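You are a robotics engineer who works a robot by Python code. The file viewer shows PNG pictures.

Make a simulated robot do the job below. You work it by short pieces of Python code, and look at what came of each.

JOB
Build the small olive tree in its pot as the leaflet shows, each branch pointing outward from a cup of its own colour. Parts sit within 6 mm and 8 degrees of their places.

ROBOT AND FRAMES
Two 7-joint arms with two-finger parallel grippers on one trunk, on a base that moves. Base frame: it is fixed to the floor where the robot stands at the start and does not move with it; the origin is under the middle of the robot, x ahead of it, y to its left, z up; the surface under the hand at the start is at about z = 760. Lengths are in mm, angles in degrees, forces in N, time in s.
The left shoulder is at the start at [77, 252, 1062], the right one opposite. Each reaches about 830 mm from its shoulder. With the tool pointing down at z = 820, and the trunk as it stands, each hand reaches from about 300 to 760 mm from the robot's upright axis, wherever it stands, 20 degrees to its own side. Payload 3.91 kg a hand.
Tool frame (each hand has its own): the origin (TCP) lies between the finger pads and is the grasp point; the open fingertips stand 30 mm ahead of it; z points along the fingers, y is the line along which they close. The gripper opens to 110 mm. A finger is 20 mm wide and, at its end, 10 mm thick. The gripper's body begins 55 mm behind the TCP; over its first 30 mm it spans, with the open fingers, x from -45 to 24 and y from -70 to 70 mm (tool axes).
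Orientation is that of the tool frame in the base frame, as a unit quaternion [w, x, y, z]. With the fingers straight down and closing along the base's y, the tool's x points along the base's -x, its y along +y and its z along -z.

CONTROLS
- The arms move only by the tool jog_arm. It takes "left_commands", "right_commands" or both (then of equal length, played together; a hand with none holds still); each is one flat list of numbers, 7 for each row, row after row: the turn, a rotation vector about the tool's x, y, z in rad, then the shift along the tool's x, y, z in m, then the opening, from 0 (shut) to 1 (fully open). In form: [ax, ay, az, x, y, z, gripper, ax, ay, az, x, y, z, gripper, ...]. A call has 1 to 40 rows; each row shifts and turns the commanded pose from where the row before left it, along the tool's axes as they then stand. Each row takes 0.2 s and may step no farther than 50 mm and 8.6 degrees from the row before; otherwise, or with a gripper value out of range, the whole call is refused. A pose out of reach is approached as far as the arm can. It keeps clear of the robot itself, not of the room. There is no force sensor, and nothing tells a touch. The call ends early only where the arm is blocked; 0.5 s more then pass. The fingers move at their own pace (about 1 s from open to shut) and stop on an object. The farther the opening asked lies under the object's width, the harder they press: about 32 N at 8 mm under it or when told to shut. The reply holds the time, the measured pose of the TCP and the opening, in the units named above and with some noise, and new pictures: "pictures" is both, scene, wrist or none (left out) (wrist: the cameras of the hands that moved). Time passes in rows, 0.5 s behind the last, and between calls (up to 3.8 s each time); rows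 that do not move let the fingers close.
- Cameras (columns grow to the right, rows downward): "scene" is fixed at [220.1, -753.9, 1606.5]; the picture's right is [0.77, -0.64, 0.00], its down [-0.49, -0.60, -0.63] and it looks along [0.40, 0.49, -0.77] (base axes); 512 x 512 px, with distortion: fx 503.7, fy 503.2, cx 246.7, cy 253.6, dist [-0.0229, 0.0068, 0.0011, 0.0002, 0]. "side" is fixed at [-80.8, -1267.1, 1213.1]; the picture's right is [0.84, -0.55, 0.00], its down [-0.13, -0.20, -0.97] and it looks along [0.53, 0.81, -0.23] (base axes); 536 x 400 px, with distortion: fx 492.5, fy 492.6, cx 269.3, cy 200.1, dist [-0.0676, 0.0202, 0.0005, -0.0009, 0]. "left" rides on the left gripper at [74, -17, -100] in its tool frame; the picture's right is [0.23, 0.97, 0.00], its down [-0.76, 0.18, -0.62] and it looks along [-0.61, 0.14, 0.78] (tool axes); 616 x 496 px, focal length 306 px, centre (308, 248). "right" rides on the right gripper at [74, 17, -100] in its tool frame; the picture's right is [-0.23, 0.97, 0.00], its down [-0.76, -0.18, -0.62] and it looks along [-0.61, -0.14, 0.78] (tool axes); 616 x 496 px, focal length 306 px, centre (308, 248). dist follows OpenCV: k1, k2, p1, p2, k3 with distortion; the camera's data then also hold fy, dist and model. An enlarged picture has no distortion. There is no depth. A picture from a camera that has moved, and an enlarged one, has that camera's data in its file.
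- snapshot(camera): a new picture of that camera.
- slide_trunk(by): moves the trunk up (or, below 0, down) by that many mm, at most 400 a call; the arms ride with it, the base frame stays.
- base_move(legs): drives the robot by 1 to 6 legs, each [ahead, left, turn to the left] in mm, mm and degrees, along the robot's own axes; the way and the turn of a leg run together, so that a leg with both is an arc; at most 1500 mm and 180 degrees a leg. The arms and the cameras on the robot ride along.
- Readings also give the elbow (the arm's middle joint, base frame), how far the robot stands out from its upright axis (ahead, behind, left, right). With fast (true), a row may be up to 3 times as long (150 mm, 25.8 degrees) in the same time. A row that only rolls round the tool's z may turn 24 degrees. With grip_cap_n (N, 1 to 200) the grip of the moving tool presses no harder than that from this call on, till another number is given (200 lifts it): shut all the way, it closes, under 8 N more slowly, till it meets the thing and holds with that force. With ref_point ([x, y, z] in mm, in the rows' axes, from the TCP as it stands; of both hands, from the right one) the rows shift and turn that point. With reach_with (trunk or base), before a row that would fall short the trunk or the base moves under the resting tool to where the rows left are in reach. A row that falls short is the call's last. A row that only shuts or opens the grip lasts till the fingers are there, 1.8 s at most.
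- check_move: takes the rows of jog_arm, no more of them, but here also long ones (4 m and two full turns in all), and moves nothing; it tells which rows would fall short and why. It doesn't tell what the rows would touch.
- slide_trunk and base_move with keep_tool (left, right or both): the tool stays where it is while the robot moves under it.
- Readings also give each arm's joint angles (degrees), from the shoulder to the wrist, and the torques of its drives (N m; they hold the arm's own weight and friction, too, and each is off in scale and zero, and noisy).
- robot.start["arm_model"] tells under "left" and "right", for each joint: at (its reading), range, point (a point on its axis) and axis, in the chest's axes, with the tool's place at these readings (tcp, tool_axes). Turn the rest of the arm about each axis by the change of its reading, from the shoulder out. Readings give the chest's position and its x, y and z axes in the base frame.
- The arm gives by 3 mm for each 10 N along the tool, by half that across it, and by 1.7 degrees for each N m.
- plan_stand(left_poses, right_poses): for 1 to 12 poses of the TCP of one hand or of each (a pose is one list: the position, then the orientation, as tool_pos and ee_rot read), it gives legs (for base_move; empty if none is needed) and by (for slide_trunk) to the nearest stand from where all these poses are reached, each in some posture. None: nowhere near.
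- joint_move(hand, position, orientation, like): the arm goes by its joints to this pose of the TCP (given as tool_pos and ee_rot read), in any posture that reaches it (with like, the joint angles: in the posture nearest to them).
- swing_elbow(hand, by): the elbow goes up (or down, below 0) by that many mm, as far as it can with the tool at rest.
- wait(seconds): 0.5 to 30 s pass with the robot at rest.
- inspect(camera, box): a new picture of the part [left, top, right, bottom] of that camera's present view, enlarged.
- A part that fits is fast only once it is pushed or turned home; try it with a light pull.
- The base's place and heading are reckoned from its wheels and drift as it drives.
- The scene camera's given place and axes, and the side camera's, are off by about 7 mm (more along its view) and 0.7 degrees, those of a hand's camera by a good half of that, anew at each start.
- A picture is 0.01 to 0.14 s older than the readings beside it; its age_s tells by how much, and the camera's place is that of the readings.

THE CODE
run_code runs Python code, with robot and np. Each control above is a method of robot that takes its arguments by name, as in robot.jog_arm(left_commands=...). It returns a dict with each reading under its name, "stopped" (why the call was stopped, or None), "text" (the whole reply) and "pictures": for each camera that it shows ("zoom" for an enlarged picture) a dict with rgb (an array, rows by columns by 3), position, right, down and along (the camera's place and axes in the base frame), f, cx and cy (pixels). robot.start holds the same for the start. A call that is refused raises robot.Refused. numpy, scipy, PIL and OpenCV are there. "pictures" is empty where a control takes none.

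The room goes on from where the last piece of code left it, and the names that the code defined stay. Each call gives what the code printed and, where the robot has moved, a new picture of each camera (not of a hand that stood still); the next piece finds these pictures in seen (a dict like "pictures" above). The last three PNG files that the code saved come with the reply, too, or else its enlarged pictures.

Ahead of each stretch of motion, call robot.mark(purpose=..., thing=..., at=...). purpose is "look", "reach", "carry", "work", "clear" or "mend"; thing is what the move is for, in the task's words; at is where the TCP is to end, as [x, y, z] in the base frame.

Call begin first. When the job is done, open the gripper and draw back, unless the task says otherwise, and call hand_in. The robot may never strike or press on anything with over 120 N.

Request:
begin()

```text
The code runs in /workdir/runs/start0.
t: 0.0
left_tool_pos: [430.9, 13.6, 1069.2]
left_ee_rot: [0.0, 0.001, 1.0, 0.0]
left_grip_width: 110.1
left_joint angles: [130.5, 10.9, -64.9, 96.5, 102.2, -115.2, 90.2]
left_joint torques: [11.78, 0.95, 5.3, -0.54, 0.05, 0.21, -0.25]
left_elbow: [401.9, 287.5, 1123.7]
right_tool_pos: [366.8, -319.2, 1148.7]
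right_ee_rot: [0.0, 0.0, 1.0, 0.0]
right_grip_width: 110.1
right_joint angles: [26.7, 129.2, 36.4, 112.2, 136.9, -96.5, 40.1]
right_joint torques: [7.78, 8.4, 5.74, -5.18, 0.05, 0.11, 0.09]
right_elbow: [123.4, -501.5, 1281.9]
trunk travel left (down, up): [-325.0, 189.0]
robot x, y, heading: [0.0, -2.5, -0.0]
stands out: [490.0, 311.0, 355.0, 580.0]
chest position: [60.0, 0.2, 1072.5]
chest axes: [[0.8457, 0.0, -0.5337], [0.0, 1.0, 0.0], [0.5337, 0.0, 0.8457]]
at 0 s; pictures: scene, right, left, side
```

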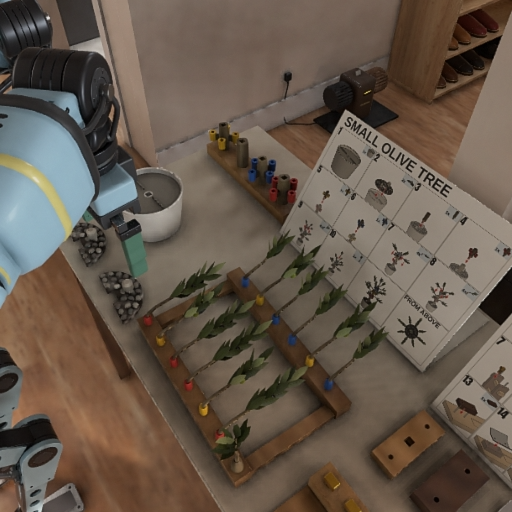

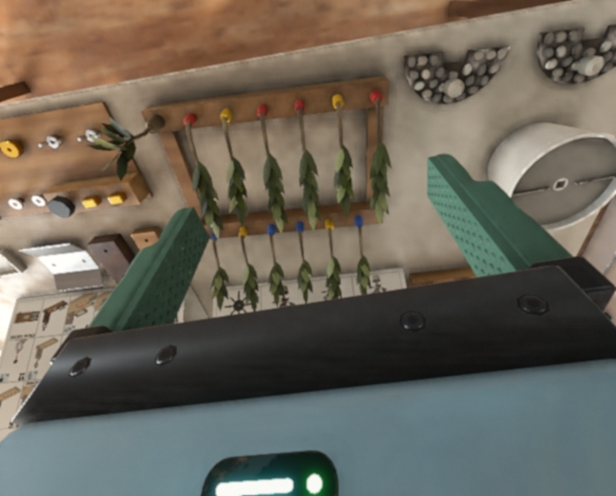

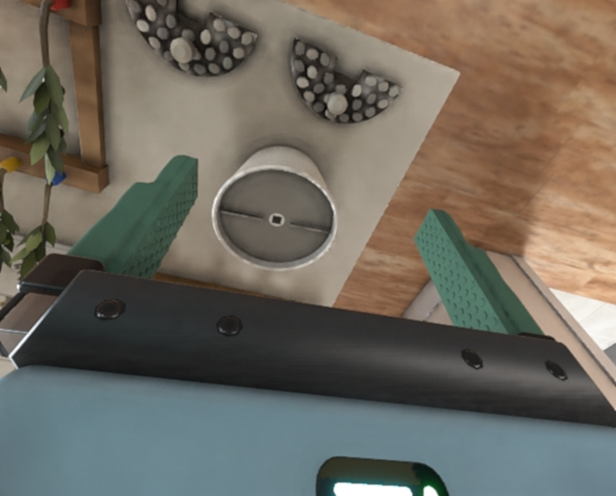

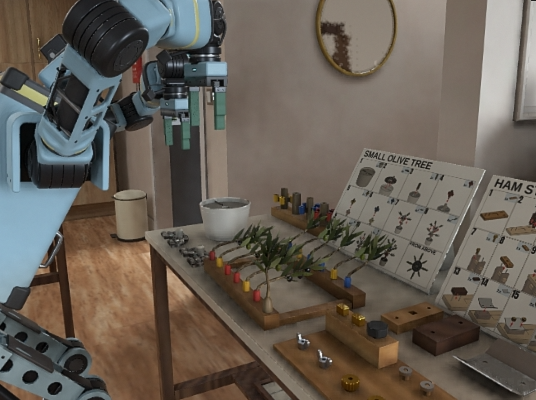

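```python
from PIL import Image
import os
def save(rgb,name,scale=1):
    im=Image.fromarray(np.asarray(rgb).astype(np.uint8))
    if scale!=1: im=im.resize((int(im.width*scale),int(im.height*scale)),Image.LANCZOS)
    im.save(name)
r=robot.inspect(camera="scene",box=[270,100,512,380])
print(r['text'])
print({k:v for k,v in r['pictures']['zoom'].items() if k!='rgb'}, r['pictures']['zoom']['rgb'].shape)
print(robot.start.keys())
print(robot.start['arm_model'])
```

```text
1.81 times; it has an f, cx and cy of its own
{'position': array([ 220.1, -753.9, 1606.5]), 'right': array([ 0.7725, -0.6351,  0.    ]), 'down': array([-0.4917, -0.5981, -0.6328]), 'along': array([ 0.4019,  0.4888, -0.7743]), 'f': 913.4, 'cx': 23.3, 'cy': 281.3, 'age_s': 0.047} (512, 512, 3)
dict_keys(['stopped', 'text', 't', 'left_tool_pos', 'left_ee_rot', 'left_grip_width', 'left_joint angles', 'left_joint torques', 'left_elbow', 'right_tool_pos', 'right_ee_rot', 'right_grip_width', 'right_joint angles', 'right_joint torques', 'right_elbow', 'trunk travel left (down, up)', 'robot x, y, heading', 'stands out', 'chest position', 'chest axes', 'pictures', 'arm_model'])
{'left': {'at': [130.54, 10.94, -64.91, 96.54, 102.2, -115.17, 90.24], 'range': [[-66.0, 170.0], [-23.0, 147.0], [-147.0, 147.0], [2.0, 144.0], [-164.0, 164.0], [-115.0, 115.0], [-172.0, 172.0]], 'point': [[20.0, 182.0, 0.0], [20.0, 252.0, 0.0], [94.5, 270.9, 63.7], [264.0, 288.5, 225.4], [263.2, 202.1, 281.1], [215.3, 13.1, 356.0], [244.7, 13.1, 309.5]], 'axis': [[0.0, -1.0, 0.0], [-0.65, 0.0, 0.7599], [-0.7461, -0.1897, -0.6382], [0.6498, -0.4164, -0.6359], [0.2291, 0.905, -0.3585], [-0.8457, 0.0027, -0.5337], [-0.5337, 0.0002, 0.8457]], 'slides': [False, False, False, False, False, False, False], 'tcp': [316.7, 13.0, 195.4], 'tool_axes':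 [[-0.8457, -0.0015, -0.5337], [-0.0012, 1.0, -0.0009], [0.5337, -0.0002, -0.8457]]}, 'right': {'at': [26.67, 129.19, 36.42, 112.22, 136.88, -96.48, 40.11], 'range': [[-66.0, 170.0], [-23.0, 147.0], [-147.0, 147.0], [2.0, 144.0], [-164.0, 164.0], [-115.0, 115.0], [-172.0, 172.0]], 'point': [[20.0, -182.0, 0.0], [20.0, -252.0, 0.0], [-8.3, -329.4, 56.4], [-59.0, -498.7, 211.1], [-3.9, -453.0, 284.8], [117.6, -319.2, 389.6], [147.0, -319.2, 343.1]], 'axis': [[0.0, -1.0, 0.0], [-0.8936, 0.0, -0.4489], [-0.2836, -0.7751, 0.5646], [-0.8105, 0.5085, 0.2909], [0.5817, 0.6404, 0.5015], [0.5446, -0.7646, 0.3446], [0.5346, -0.0001, -0.8451]], 'slides': [False, False, False, False, False, False, False], 'tcp': [219.2, -319.3, 229.0], 'tool_axes': [[-0.8451, -0.0003, -0.5346], [-0.0002, 1.0, -0.0002], [0.5346, -0.0001, -0.8451]]}}
at 0 s; pictures: 002_zoom.png
```

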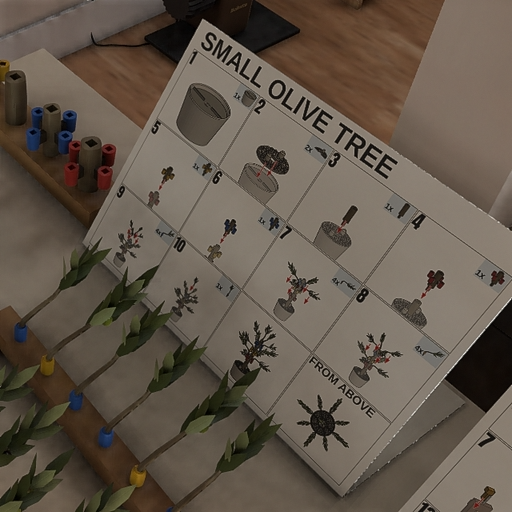

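```python
def zoom(cam,box,name=None,scale=1):
    r=robot.inspect(camera=cam,box=box)
    p=r['pictures']['zoom']
    if name: save(p['rgb'],name,scale)
    return p
z1=zoom('scene',[320,115,405,200],'a.png',1.6)
z2=zoom('scene',[355,170,440,255],'b.png',1.6)
z3=zoom('scene',[425,210,512,297],'c.png',1.6)
```

```text
at 0 s; pictures: a.png, b.png, c.png
```

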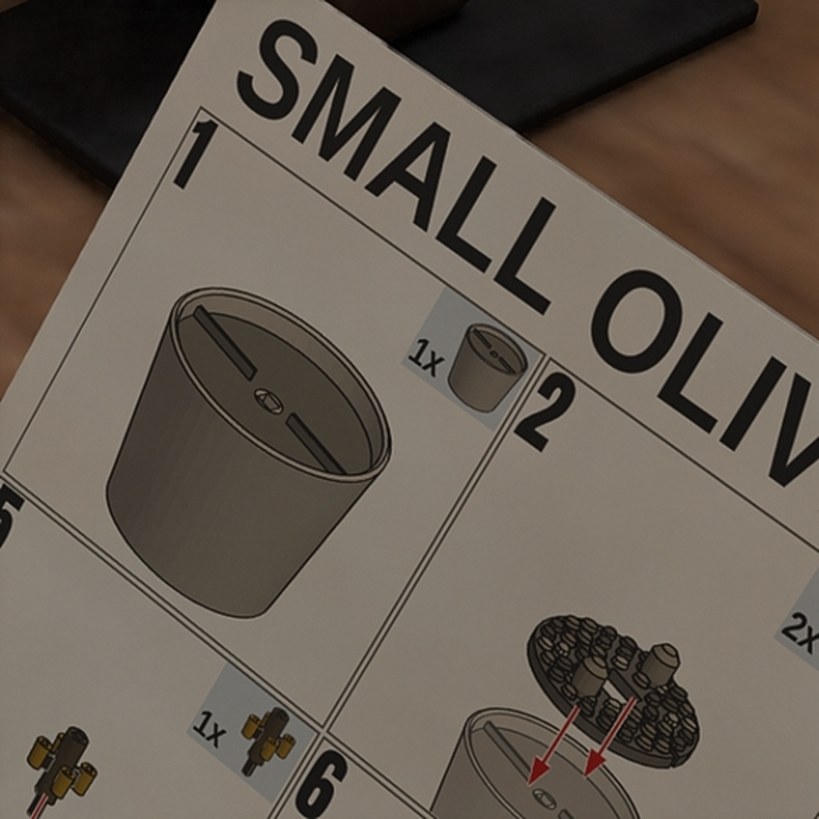

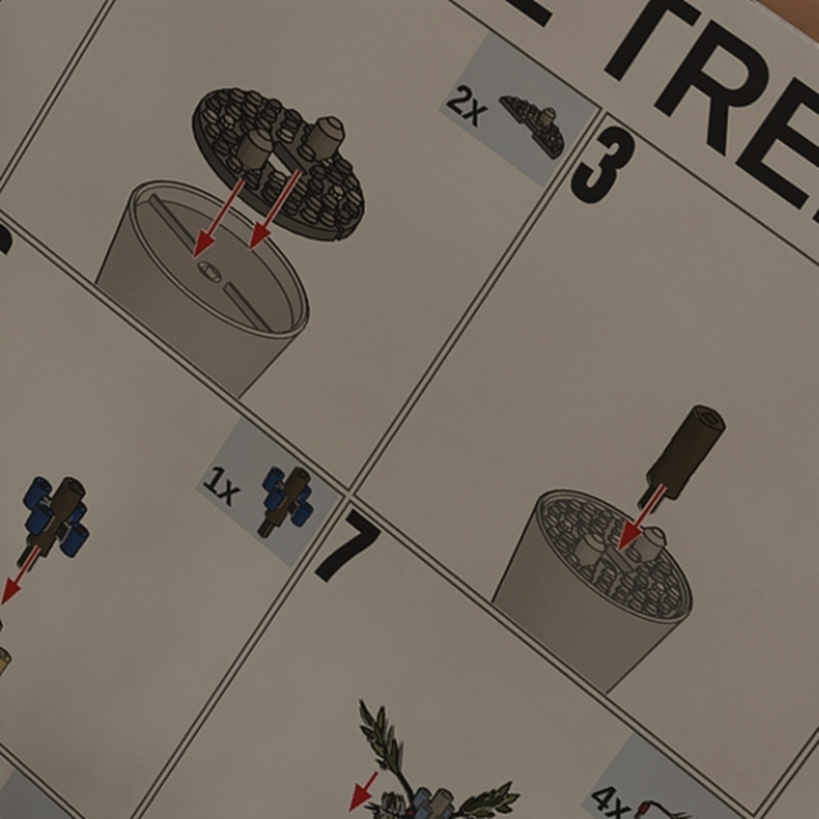

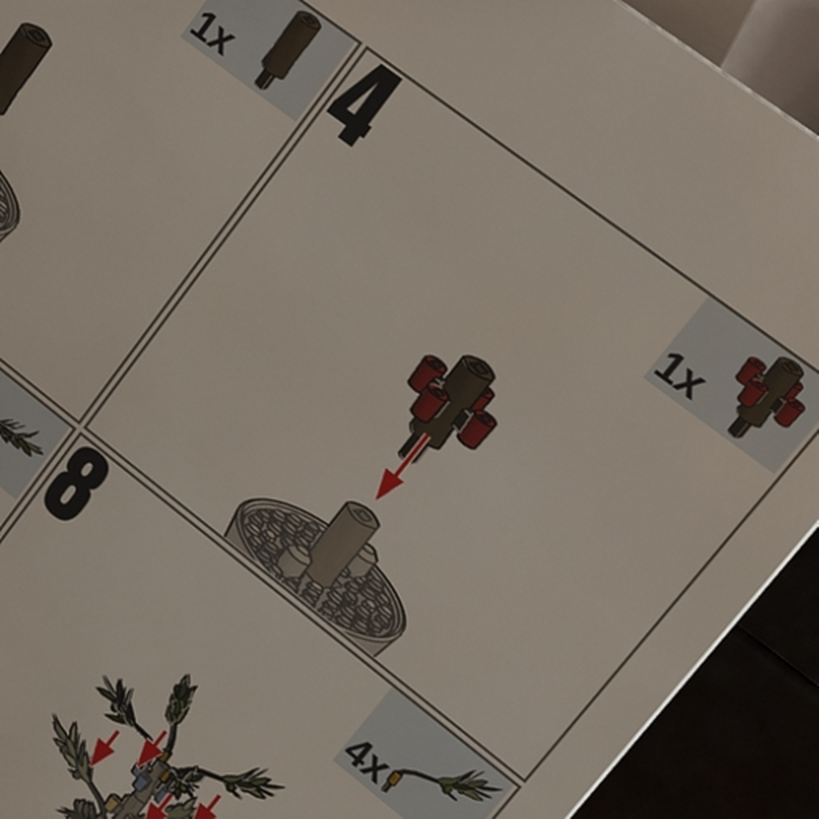

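```python
z1=zoom('scene',[295,170,380,255],'a.png',1.6)
z2=zoom('scene',[370,225,455,310],'b.png',1.6)
z3=zoom('scene',[275,205,360,290],'c.png',1.6)
```

```text
at 0 s; pictures: a.png, b.png, c.png
```

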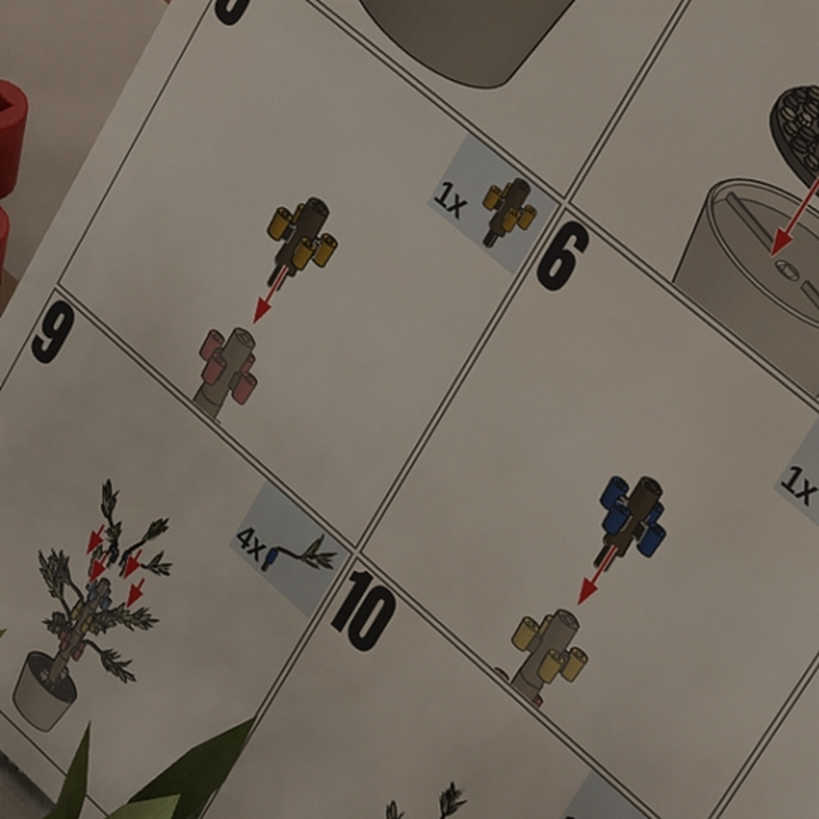

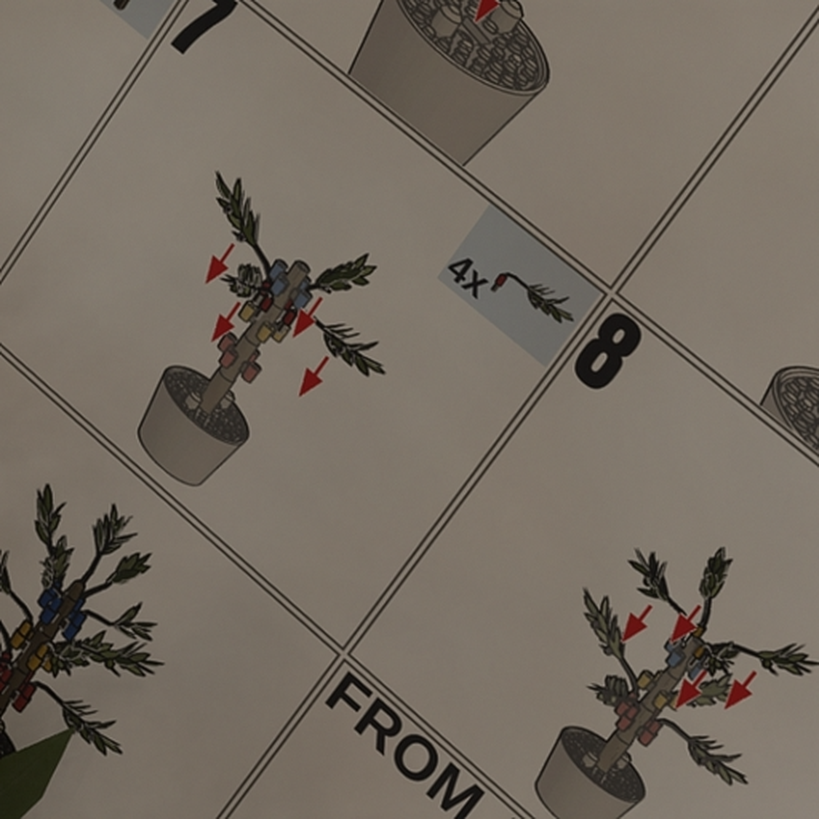

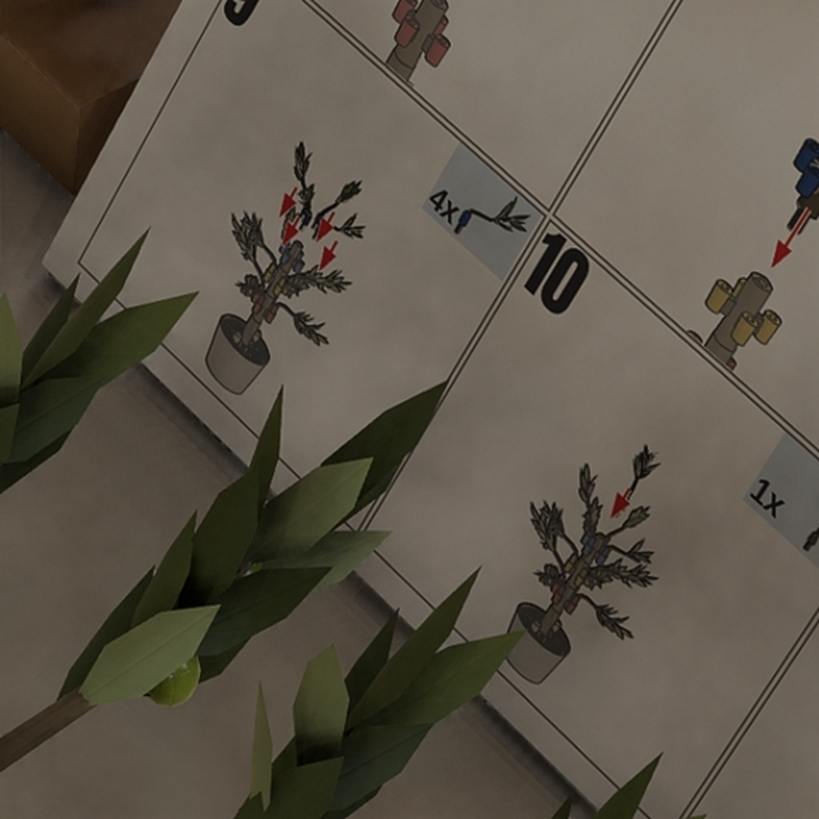

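```python
z1=zoom('scene',[340,255,425,340],'a.png',1.6)
z2=zoom('scene',[375,285,460,370],'b.png',1.6)
z3=zoom('scene',[400,245,485,330],'c.png',1.6)
```

```text
at 0 s; pictures: a.png, b.png, c.png
```

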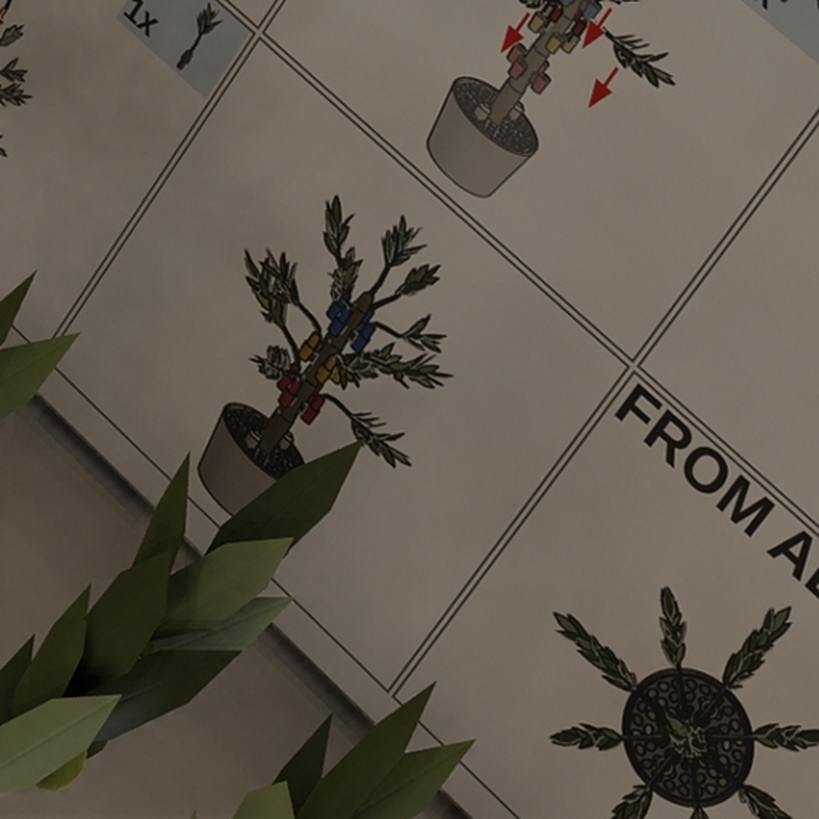

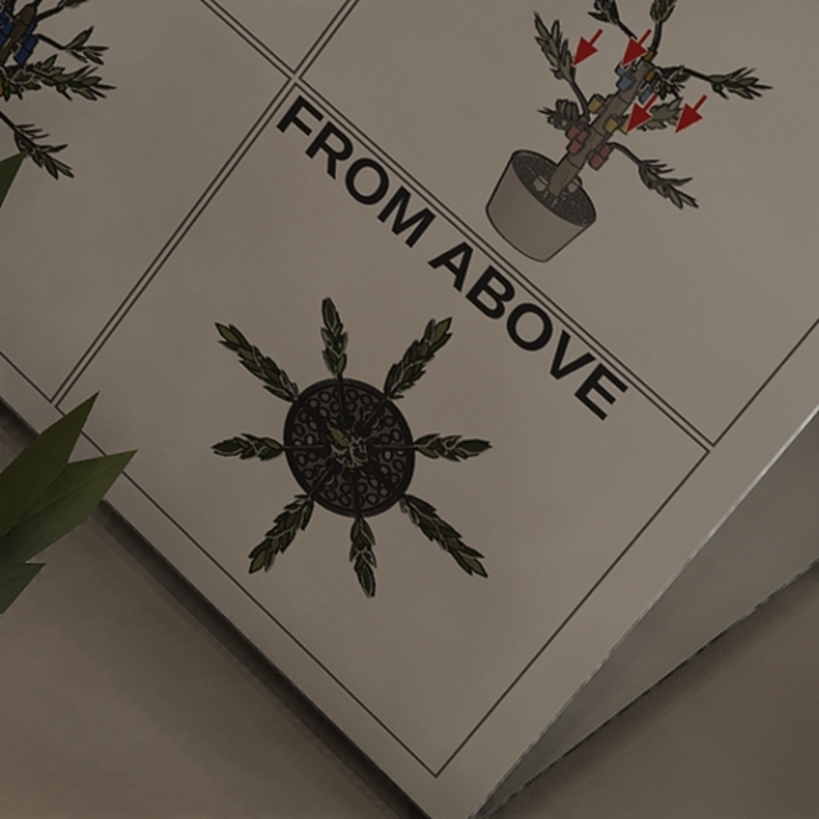

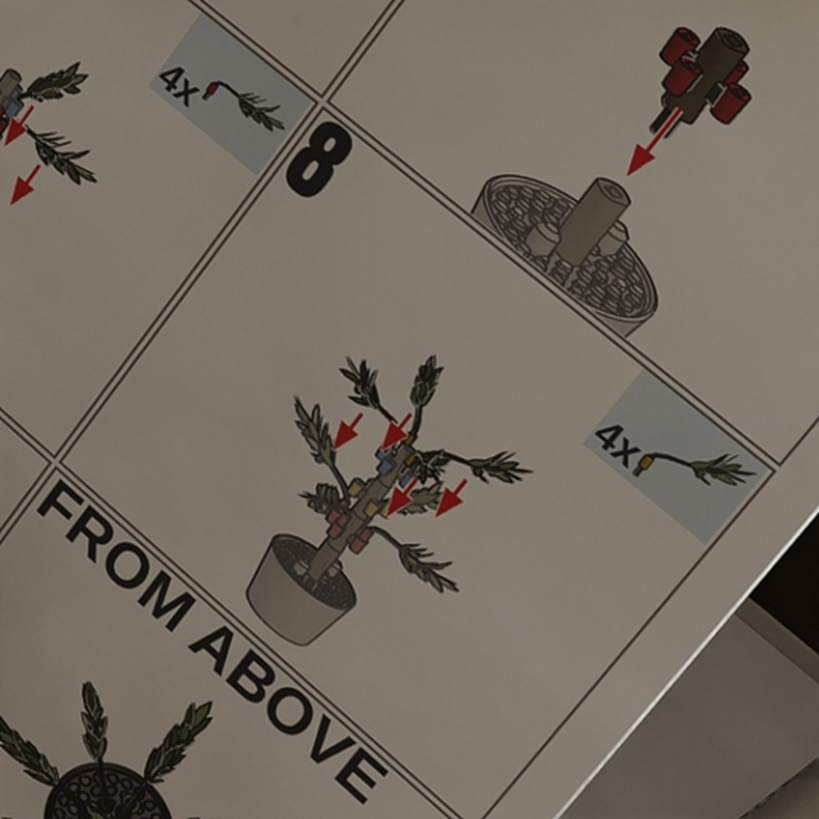

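```python
zs_tr=zoom('scene',[200,112,310,222],'a.png',1.8)
zs_pot=zoom('scene',[60,155,200,295],'b.png',1.8)
zs_rack=zoom('scene',[130,230,390,490],'c.png',1.8)
```

```text
at 0 s; pictures: a.png, b.png, c.png
```

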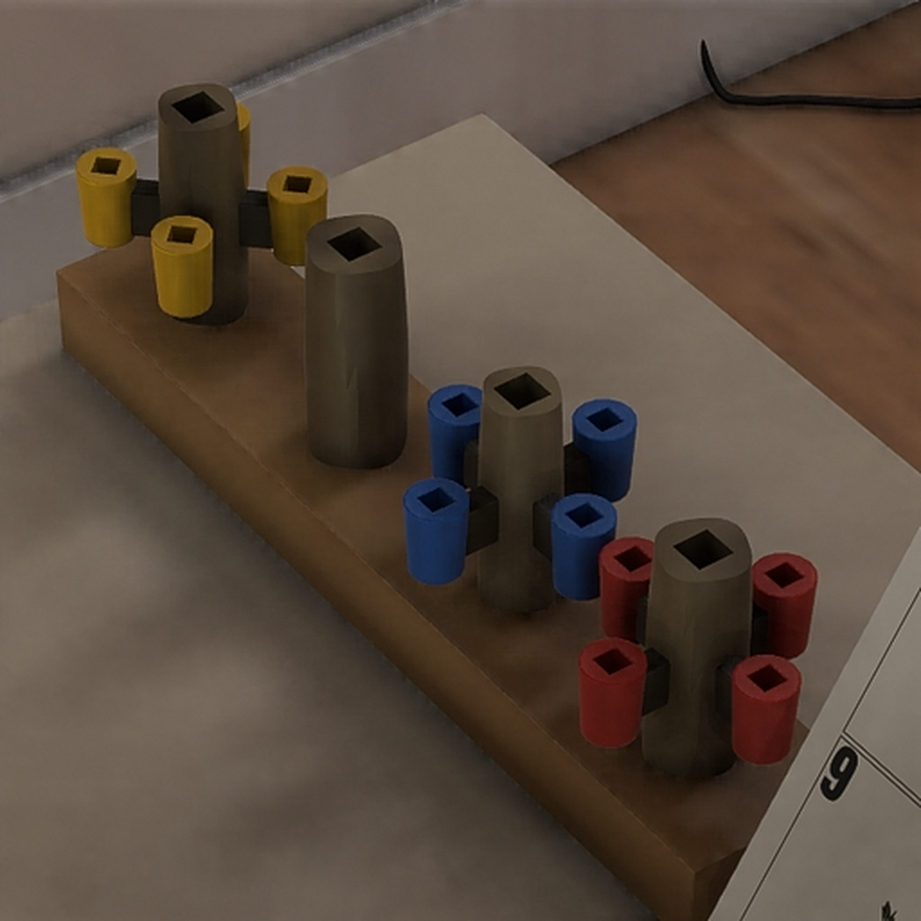

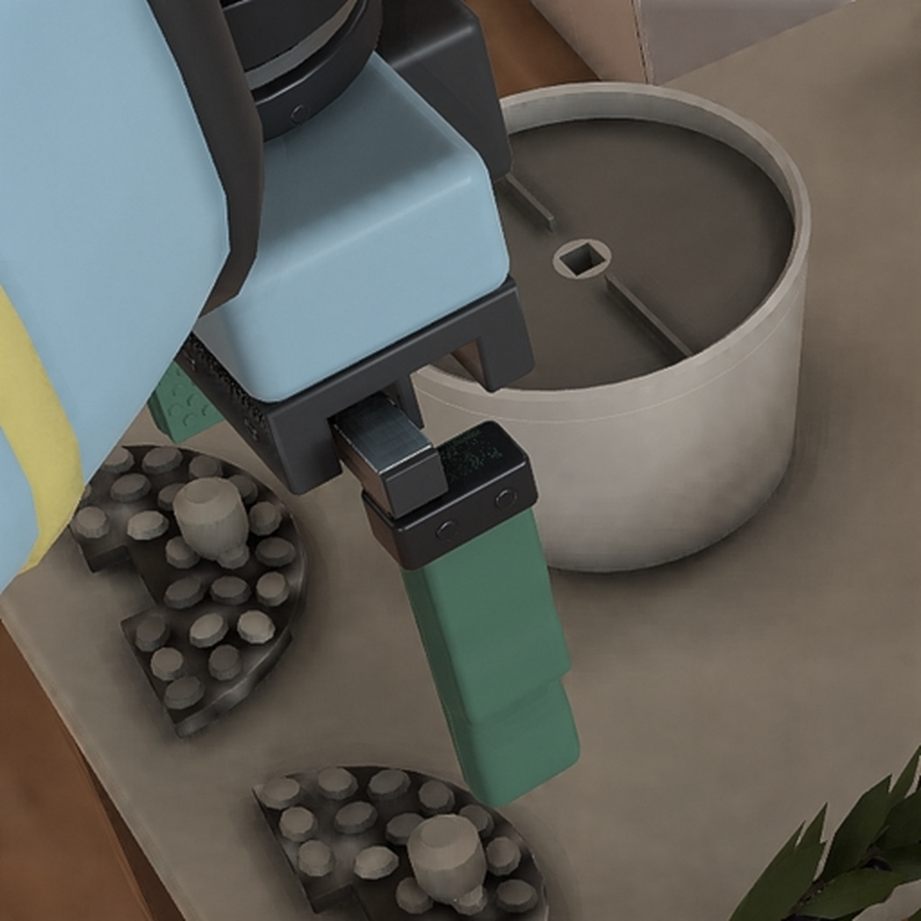

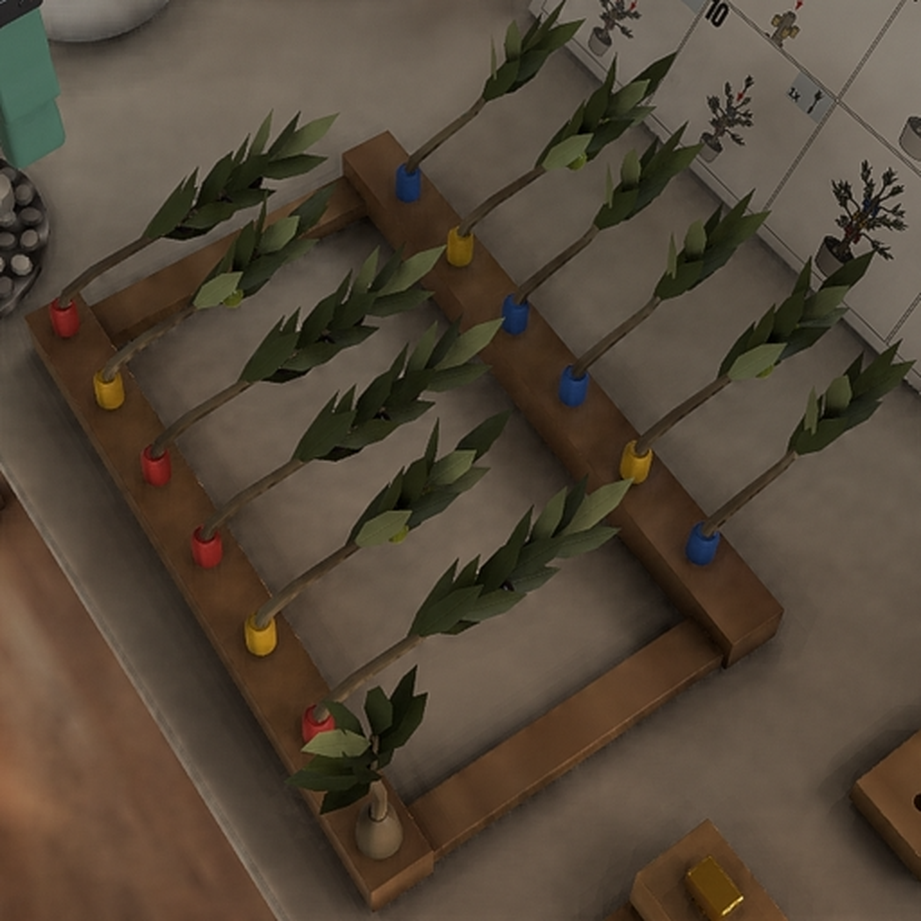

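```python
zd_tr=zoom('side',[262,170,352,240],'a.png',1.8)
zd_pot=zoom('side',[155,185,265,275],'b.png',1.8)
zd_rack=zoom('side',[195,215,405,345],'c.png',1.8)
```

```text
at 0 s; pictures: a.png, b.png, c.png
```

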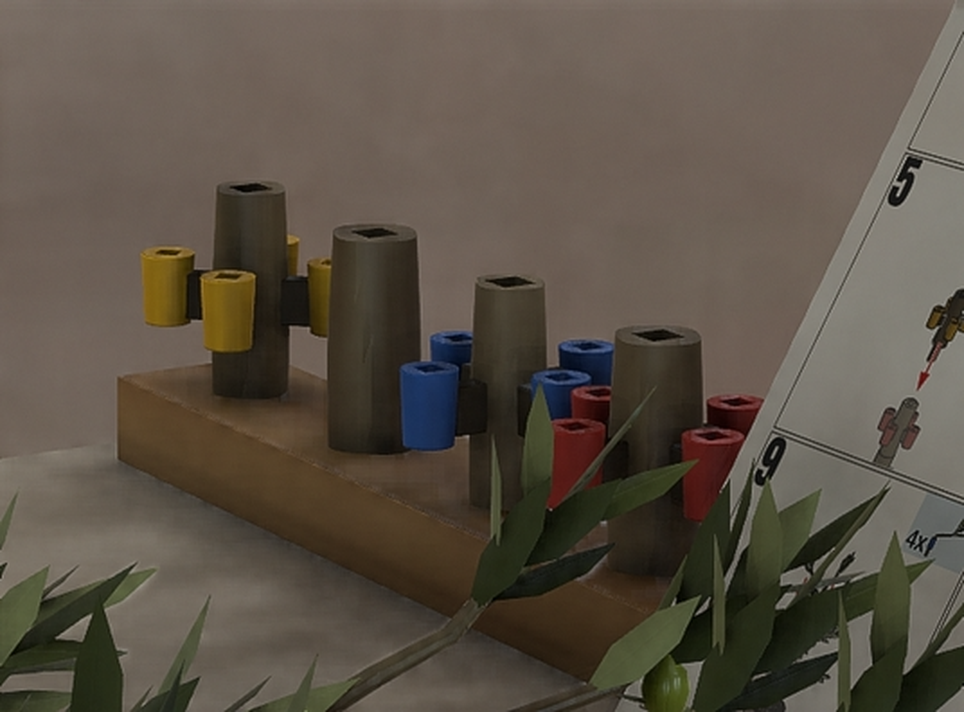

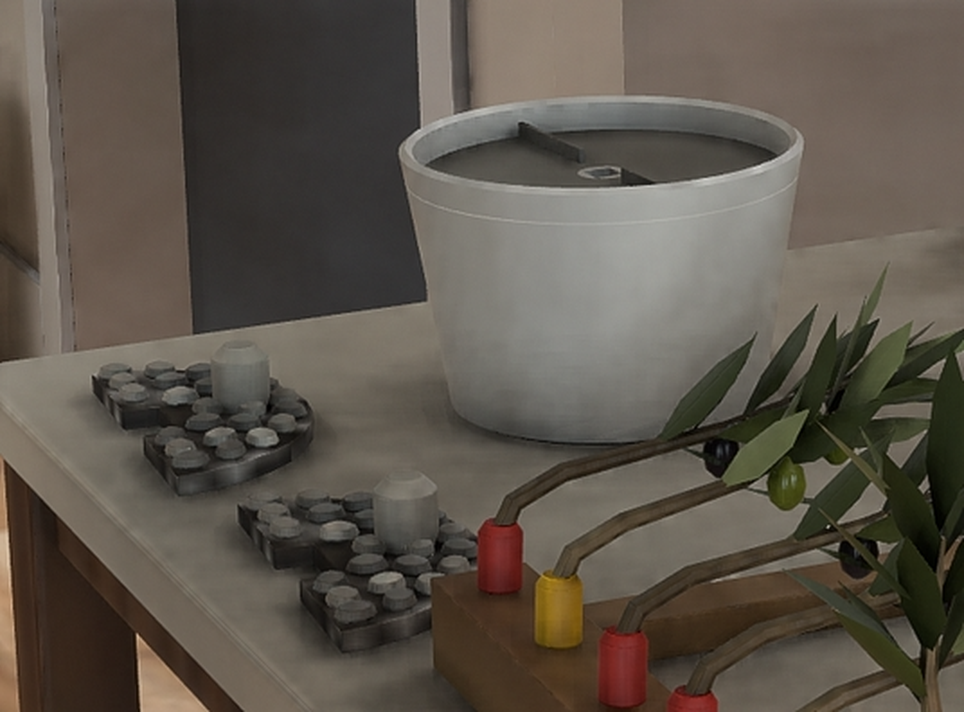

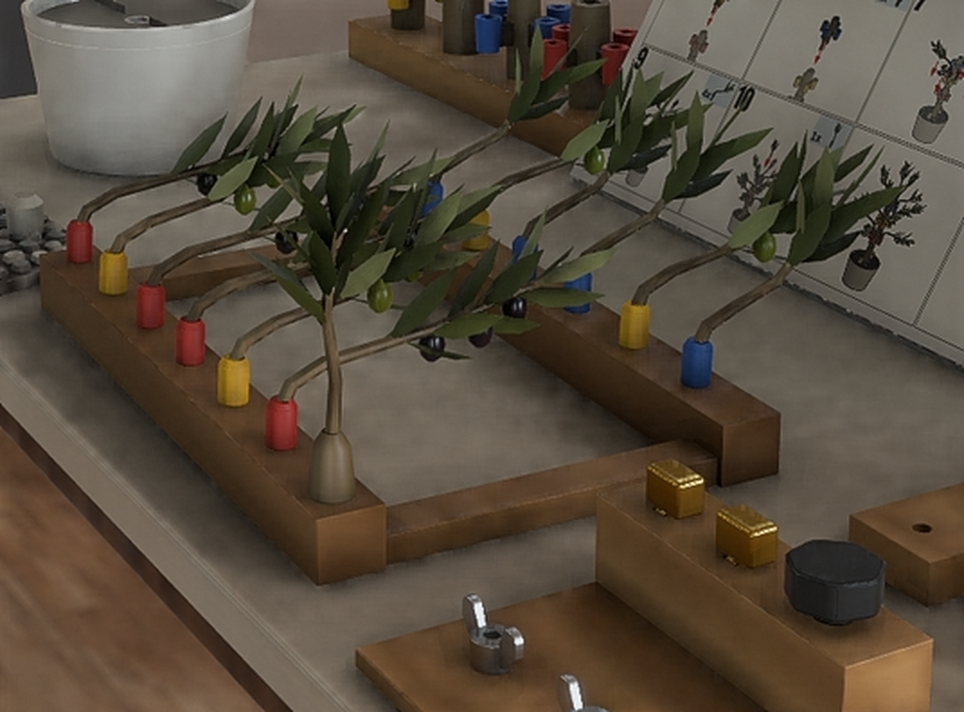

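```python
zl_pot=zoom('left',[200,135,350,285],'a.png',1.8)
zl_gr=zoom('left',[115,0,415,150],'b.png',1.8)
zr_rack=zoom('right',[130,60,410,320],'c.png',1.8)
for z in (zl_pot,zl_gr,zr_rack): print({k:v for k,v in z.items() if k!='rgb'}, z['rgb'].shape)
for k,z in robot.start['pictures'].items(): print(k,{k:v for k,v in z.items() if k!='rgb'}, z['rgb'].shape)
```

```text
{'position': array([ 359. ,   -3.7, 1170.3]), 'right': array([-2.288e-01,  9.734e-01,  1.000e-04]), 'down': array([0.7618, 0.179 , 0.6225]), 'along': array([ 0.6059,  0.1426, -0.7827]), 'f': 1010.1, 'cx': 417.1, 'cy': 373.7, 'age_s': 0.031} (496, 616, 3)
{'position': array([ 359. ,   -3.7, 1170.3]), 'right': array([-2.288e-01,  9.734e-01,  1.000e-04]), 'down': array([0.7618, 0.179 , 0.6225]), 'along': array([ 0.6059,  0.1426, -0.7827]), 'f': 627.3, 'cx': 396.3, 'cy': 509.2, 'age_s': 0.031} (496, 616, 3)
{'position': array([ 294.8, -301.4, 1249.7]), 'right': array([2.256e-01, 9.742e-01, 6.000e-04]), 'down': array([ 0.761 , -0.1766,  0.6242]), 'along': array([ 0.6082, -0.1404, -0.7812]), 'f': 582.8, 'cx': 380.5, 'cy': 358.6, 'age_s': 0.022} (496, 616, 3)
scene {'position': array([ 220.1, -753.9, 1606.5]), 'right': array([ 0.7725, -0.6351,  0.    ]), 'down': array([-0.4917, -0.5981, -0.6328]), 'along': array([ 0.4019,  0.4888, -0.7743]), 'f': 503.7, 'cx': 246.7, 'cy': 253.6, 'fy': 503.2, 'dist': array([-0.0229,  0.0068,  0.0011,  0.0002,  0.    ]), 'model': 'radial', 'age_s': 0.047} (512, 512, 3)
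right {'position': array([ 294.8, -301.4, 1249.7]), 'right': array([2.256e-01, 9.742e-01, 6.000e-04]), 'down': array([ 0.761 , -0.1766,  0.6242]), 'along': array([ 0.6082, -0.1404, -0.7812]), 'f': 305.5, 'cx': 308.0, 'cy': 248.0, 'age_s': 0.022} (496, 616, 3)
left {'position': array([ 359. ,   -3.7, 1170.3]), 'right': array([-2.288e-01,  9.734e-01,  1.000e-04]), 'down': array([0.7618, 0.179 , 0.6225]), 'along': array([ 0.6059,  0.1426, -0.7827]), 'f': 305.5, 'cx': 308.0, 'cy': 248.0, 'age_s': 0.031} (496, 616, 3)
side {'position': array([  -80.8, -1267.1,  1213.1]), 'right': array([ 0.8383, -0.5452,  0.    ]), 'down': array([-0.1277, -0.1963, -0.9722]), 'along': array([ 0.5301,  0.815 , -0.2341]), 'f': 492.5, 'cx': 269.3, 'cy': 200.1, 'fy': 492.6, 'dist': array([-0.0676,  0.0202,  0.0005, -0.0009,  0.    ]), 'model': 'radial', 'age_s': 0.031} (400, 536, 3)
at 0 s; pictures: a.png, b.png, c.png
```

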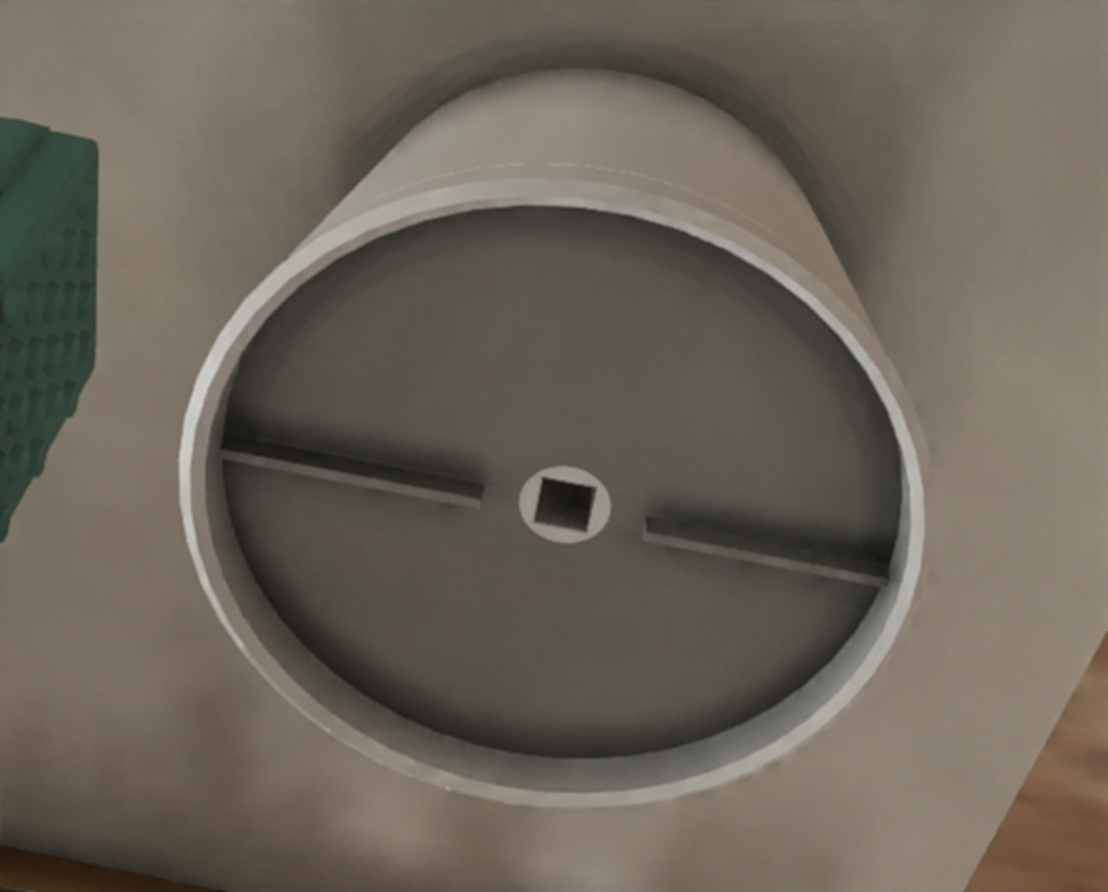

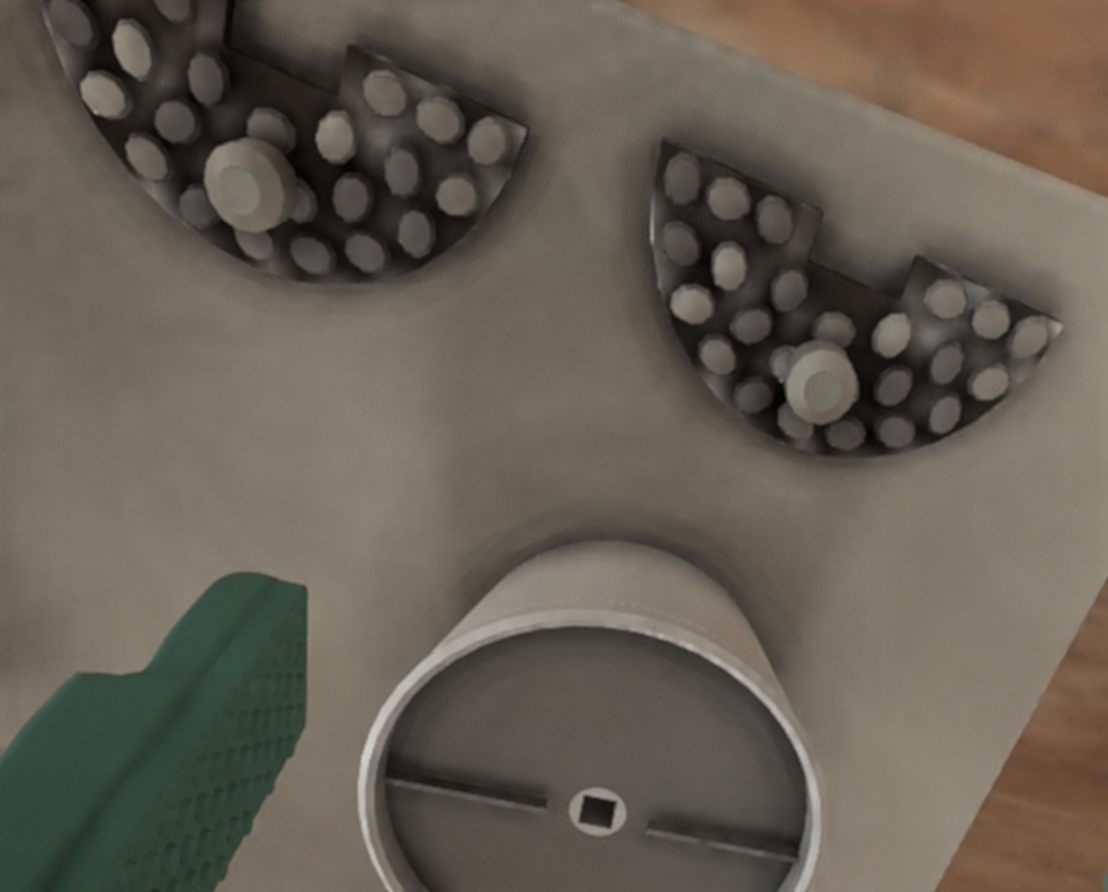

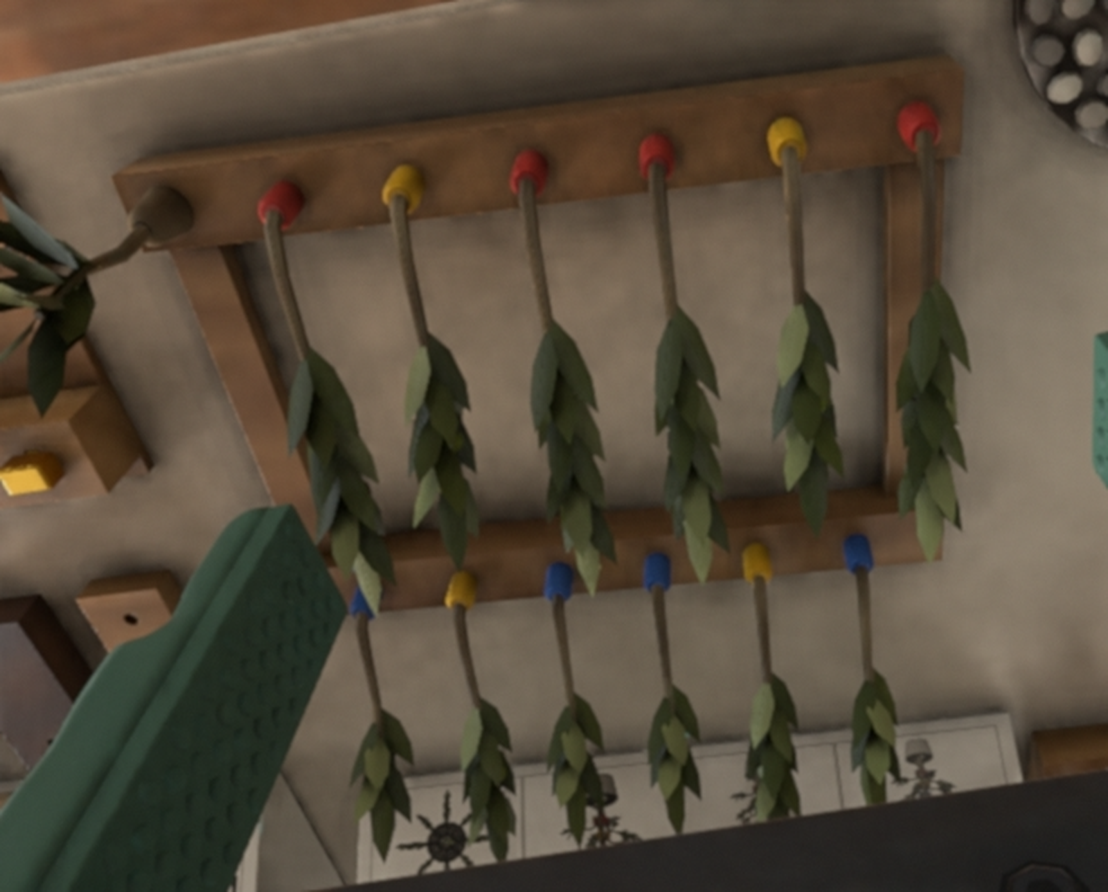

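```python
import cv2
from scipy.spatial.transform import Rotation as Rot
from scipy.optimize import least_squares
np.set_printoptions(precision=2,suppress=True,linewidth=160)
def camR(p):
    R=np.array([p['right'],p['down'],p['along']],float)
    U,S,Vt=np.linalg.svd(R); return U@Vt
def ray(p,u,v):
    x=(u-p['cx'])/p['f']; y=(v-p['cy'])/p.get('fy',p['f'])
    if 'dist' in p:
        q=cv2.undistortPoints(np.array([[[x,y]]],float),np.eye(3),np.array(p['dist'],float))[0,0]; x,y=q
    d=camR(p).T@np.array([x,y,1.]); return np.array(p['position'],float),d/np.linalg.norm(d)
def proj(p,P):
    P=np.asarray(P,float); q=(P-p['position'])@camR(p).T
    x=q[...,0]/q[...,2]; y=q[...,1]/q[...,2]
    if 'dist' in p:
        k1,k2,p1,p2,k3=p['dist']; r2=x*x+y*y; s=1+k1*r2+k2*r2*r2
        x,y=x*s+2*p1*x*y+p2*(r2+2*x*x), y*s+p1*(r2+2*y*y)+2*p2*x*y
    return np.stack([p['f']*x+p['cx'],p.get('fy',p['f'])*y+p['cy']],-1)
def onz(p,u,v,z,s=1):
    o,d=ray(p,u/s,v/s); return o+d*(z-o[2])/d[2]
def tri(obs):
    A=np.zeros((3,3));b=np.zeros(3);rs=[]
    for p,u,v,s in obs:
        o,d=ray(p,u/s,v/s); M=np.eye(3)-np.outer(d,d);A+=M;b+=M@o;rs.append((o,M))
    X=np.linalg.solve(A,b); return X,np.array([np.linalg.norm(M@(X-o)) for o,M in rs])
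S=1.8
print('pot hole',tri([(zs_pot,582,259,S),(zd_pot,599,173,S),(zl_pot,565,505,S),(robot.start['pictures']['right'],560,184.5,1)]))
print('knobA',tri([(zs_pot,209,492,S),(zd_pot,238,345,S),(zl_gr,823,391,S)]))
print('knobB',tri([(zs_pot,445,832,S),(zd_pot,405,475,S),(zl_gr,238,189,S)]))
for n,a,b in [('Y',(197,107),(250,187)),('T',(354,244),(374,233)),('B',(522,390),(509,281)),('R',(703,549),(658,335))]:
    print(n,tri([(zs_tr,*a,S),(zd_tr,*b,S)]))
for n,a,b,c in [('r1',(65,319),(79,242),(919,125)),('y',(109,390),(112,273),(787,141)),('r',(156,466),(150,306),(657,157)),('r',(206,547),(190,342),(529,173)),('y',(260,635),(233,381),(403,189)),('r',(318,726),(281,425),(280,205))]:
    print(n,tri([(zs_rack,*a,S),(zd_rack,*b,S),(zr_rack,*c,S)]))
```

```text
pot hole (array([573.28,   2.81, 845.23]), array([16.05, 11.63,  4.12,  5.56]))
knobA (array([440.45,  43.97, 786.18]), array([15.09, 13.93,  7.35]))
knobB (array([ 426.68, -133.45,  787.76]), array([13.17, 12.98,  5.89]))
Y (array([824.  ,  52.21, 867.53]), array([10.48, 10.48]))
T (array([819.75, -23.56, 866.72]), array([9.79, 9.79]))
B (array([ 814.99, -100.15,  866.75]), array([9.13, 9.13]))
R (array([ 810.13, -177.48,  866.46]), array([8.63, 8.63]))
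r1 (array([ 408.03, -242.11,  798.59]), array([14.77, 11.23,  9.07]))
y (array([ 402.17, -293.09,  798.03]), array([14.27, 10.73,  8.61]))
r (array([ 396.5 , -344.74,  797.85]), array([14.07, 10.88,  8.38]))
r (array([ 390.58, -396.54,  797.86]), array([13.73, 10.59,  8.17]))
y (array([ 384.43, -448.78,  798.09]), array([13.61, 10.18,  8.31]))
r (array([ 378.9 , -500.53,  797.89]), array([12.83,  9.61,  7.94]))
at 0 s; pictures: none, as the robot has not moved
```

```python
L=[]
for i in range(8):
    r=robot.snapshot(camera='left'); p=r['pictures']['left']
    L.append(np.r_[p['position'],np.array(p['right'])*100,np.array(p['along'])*100])
print(r.keys()); print(r['text'])
L=np.array(L); print(L.mean(0),L.std(0))
zd_f=zoom('side',[145,60,245,160],'a.png',1.8)
zl_f=zoom('left',[100,130,250,280],'b.png',1.8)
zl_f2=zoom('left',[390,190,540,340],'c.png',1.8)
```

```text
dict_keys(['stopped', 'text', 'taken', 'pictures'])
taken
[ 359.     -3.7  1170.3   -22.88   97.34    0.01   60.59   14.26  -78.27] [0. 0. 0. 0. 0. 0. 0. 0. 0.]
at 0 s; pictures: a.png, b.png, c.png
```

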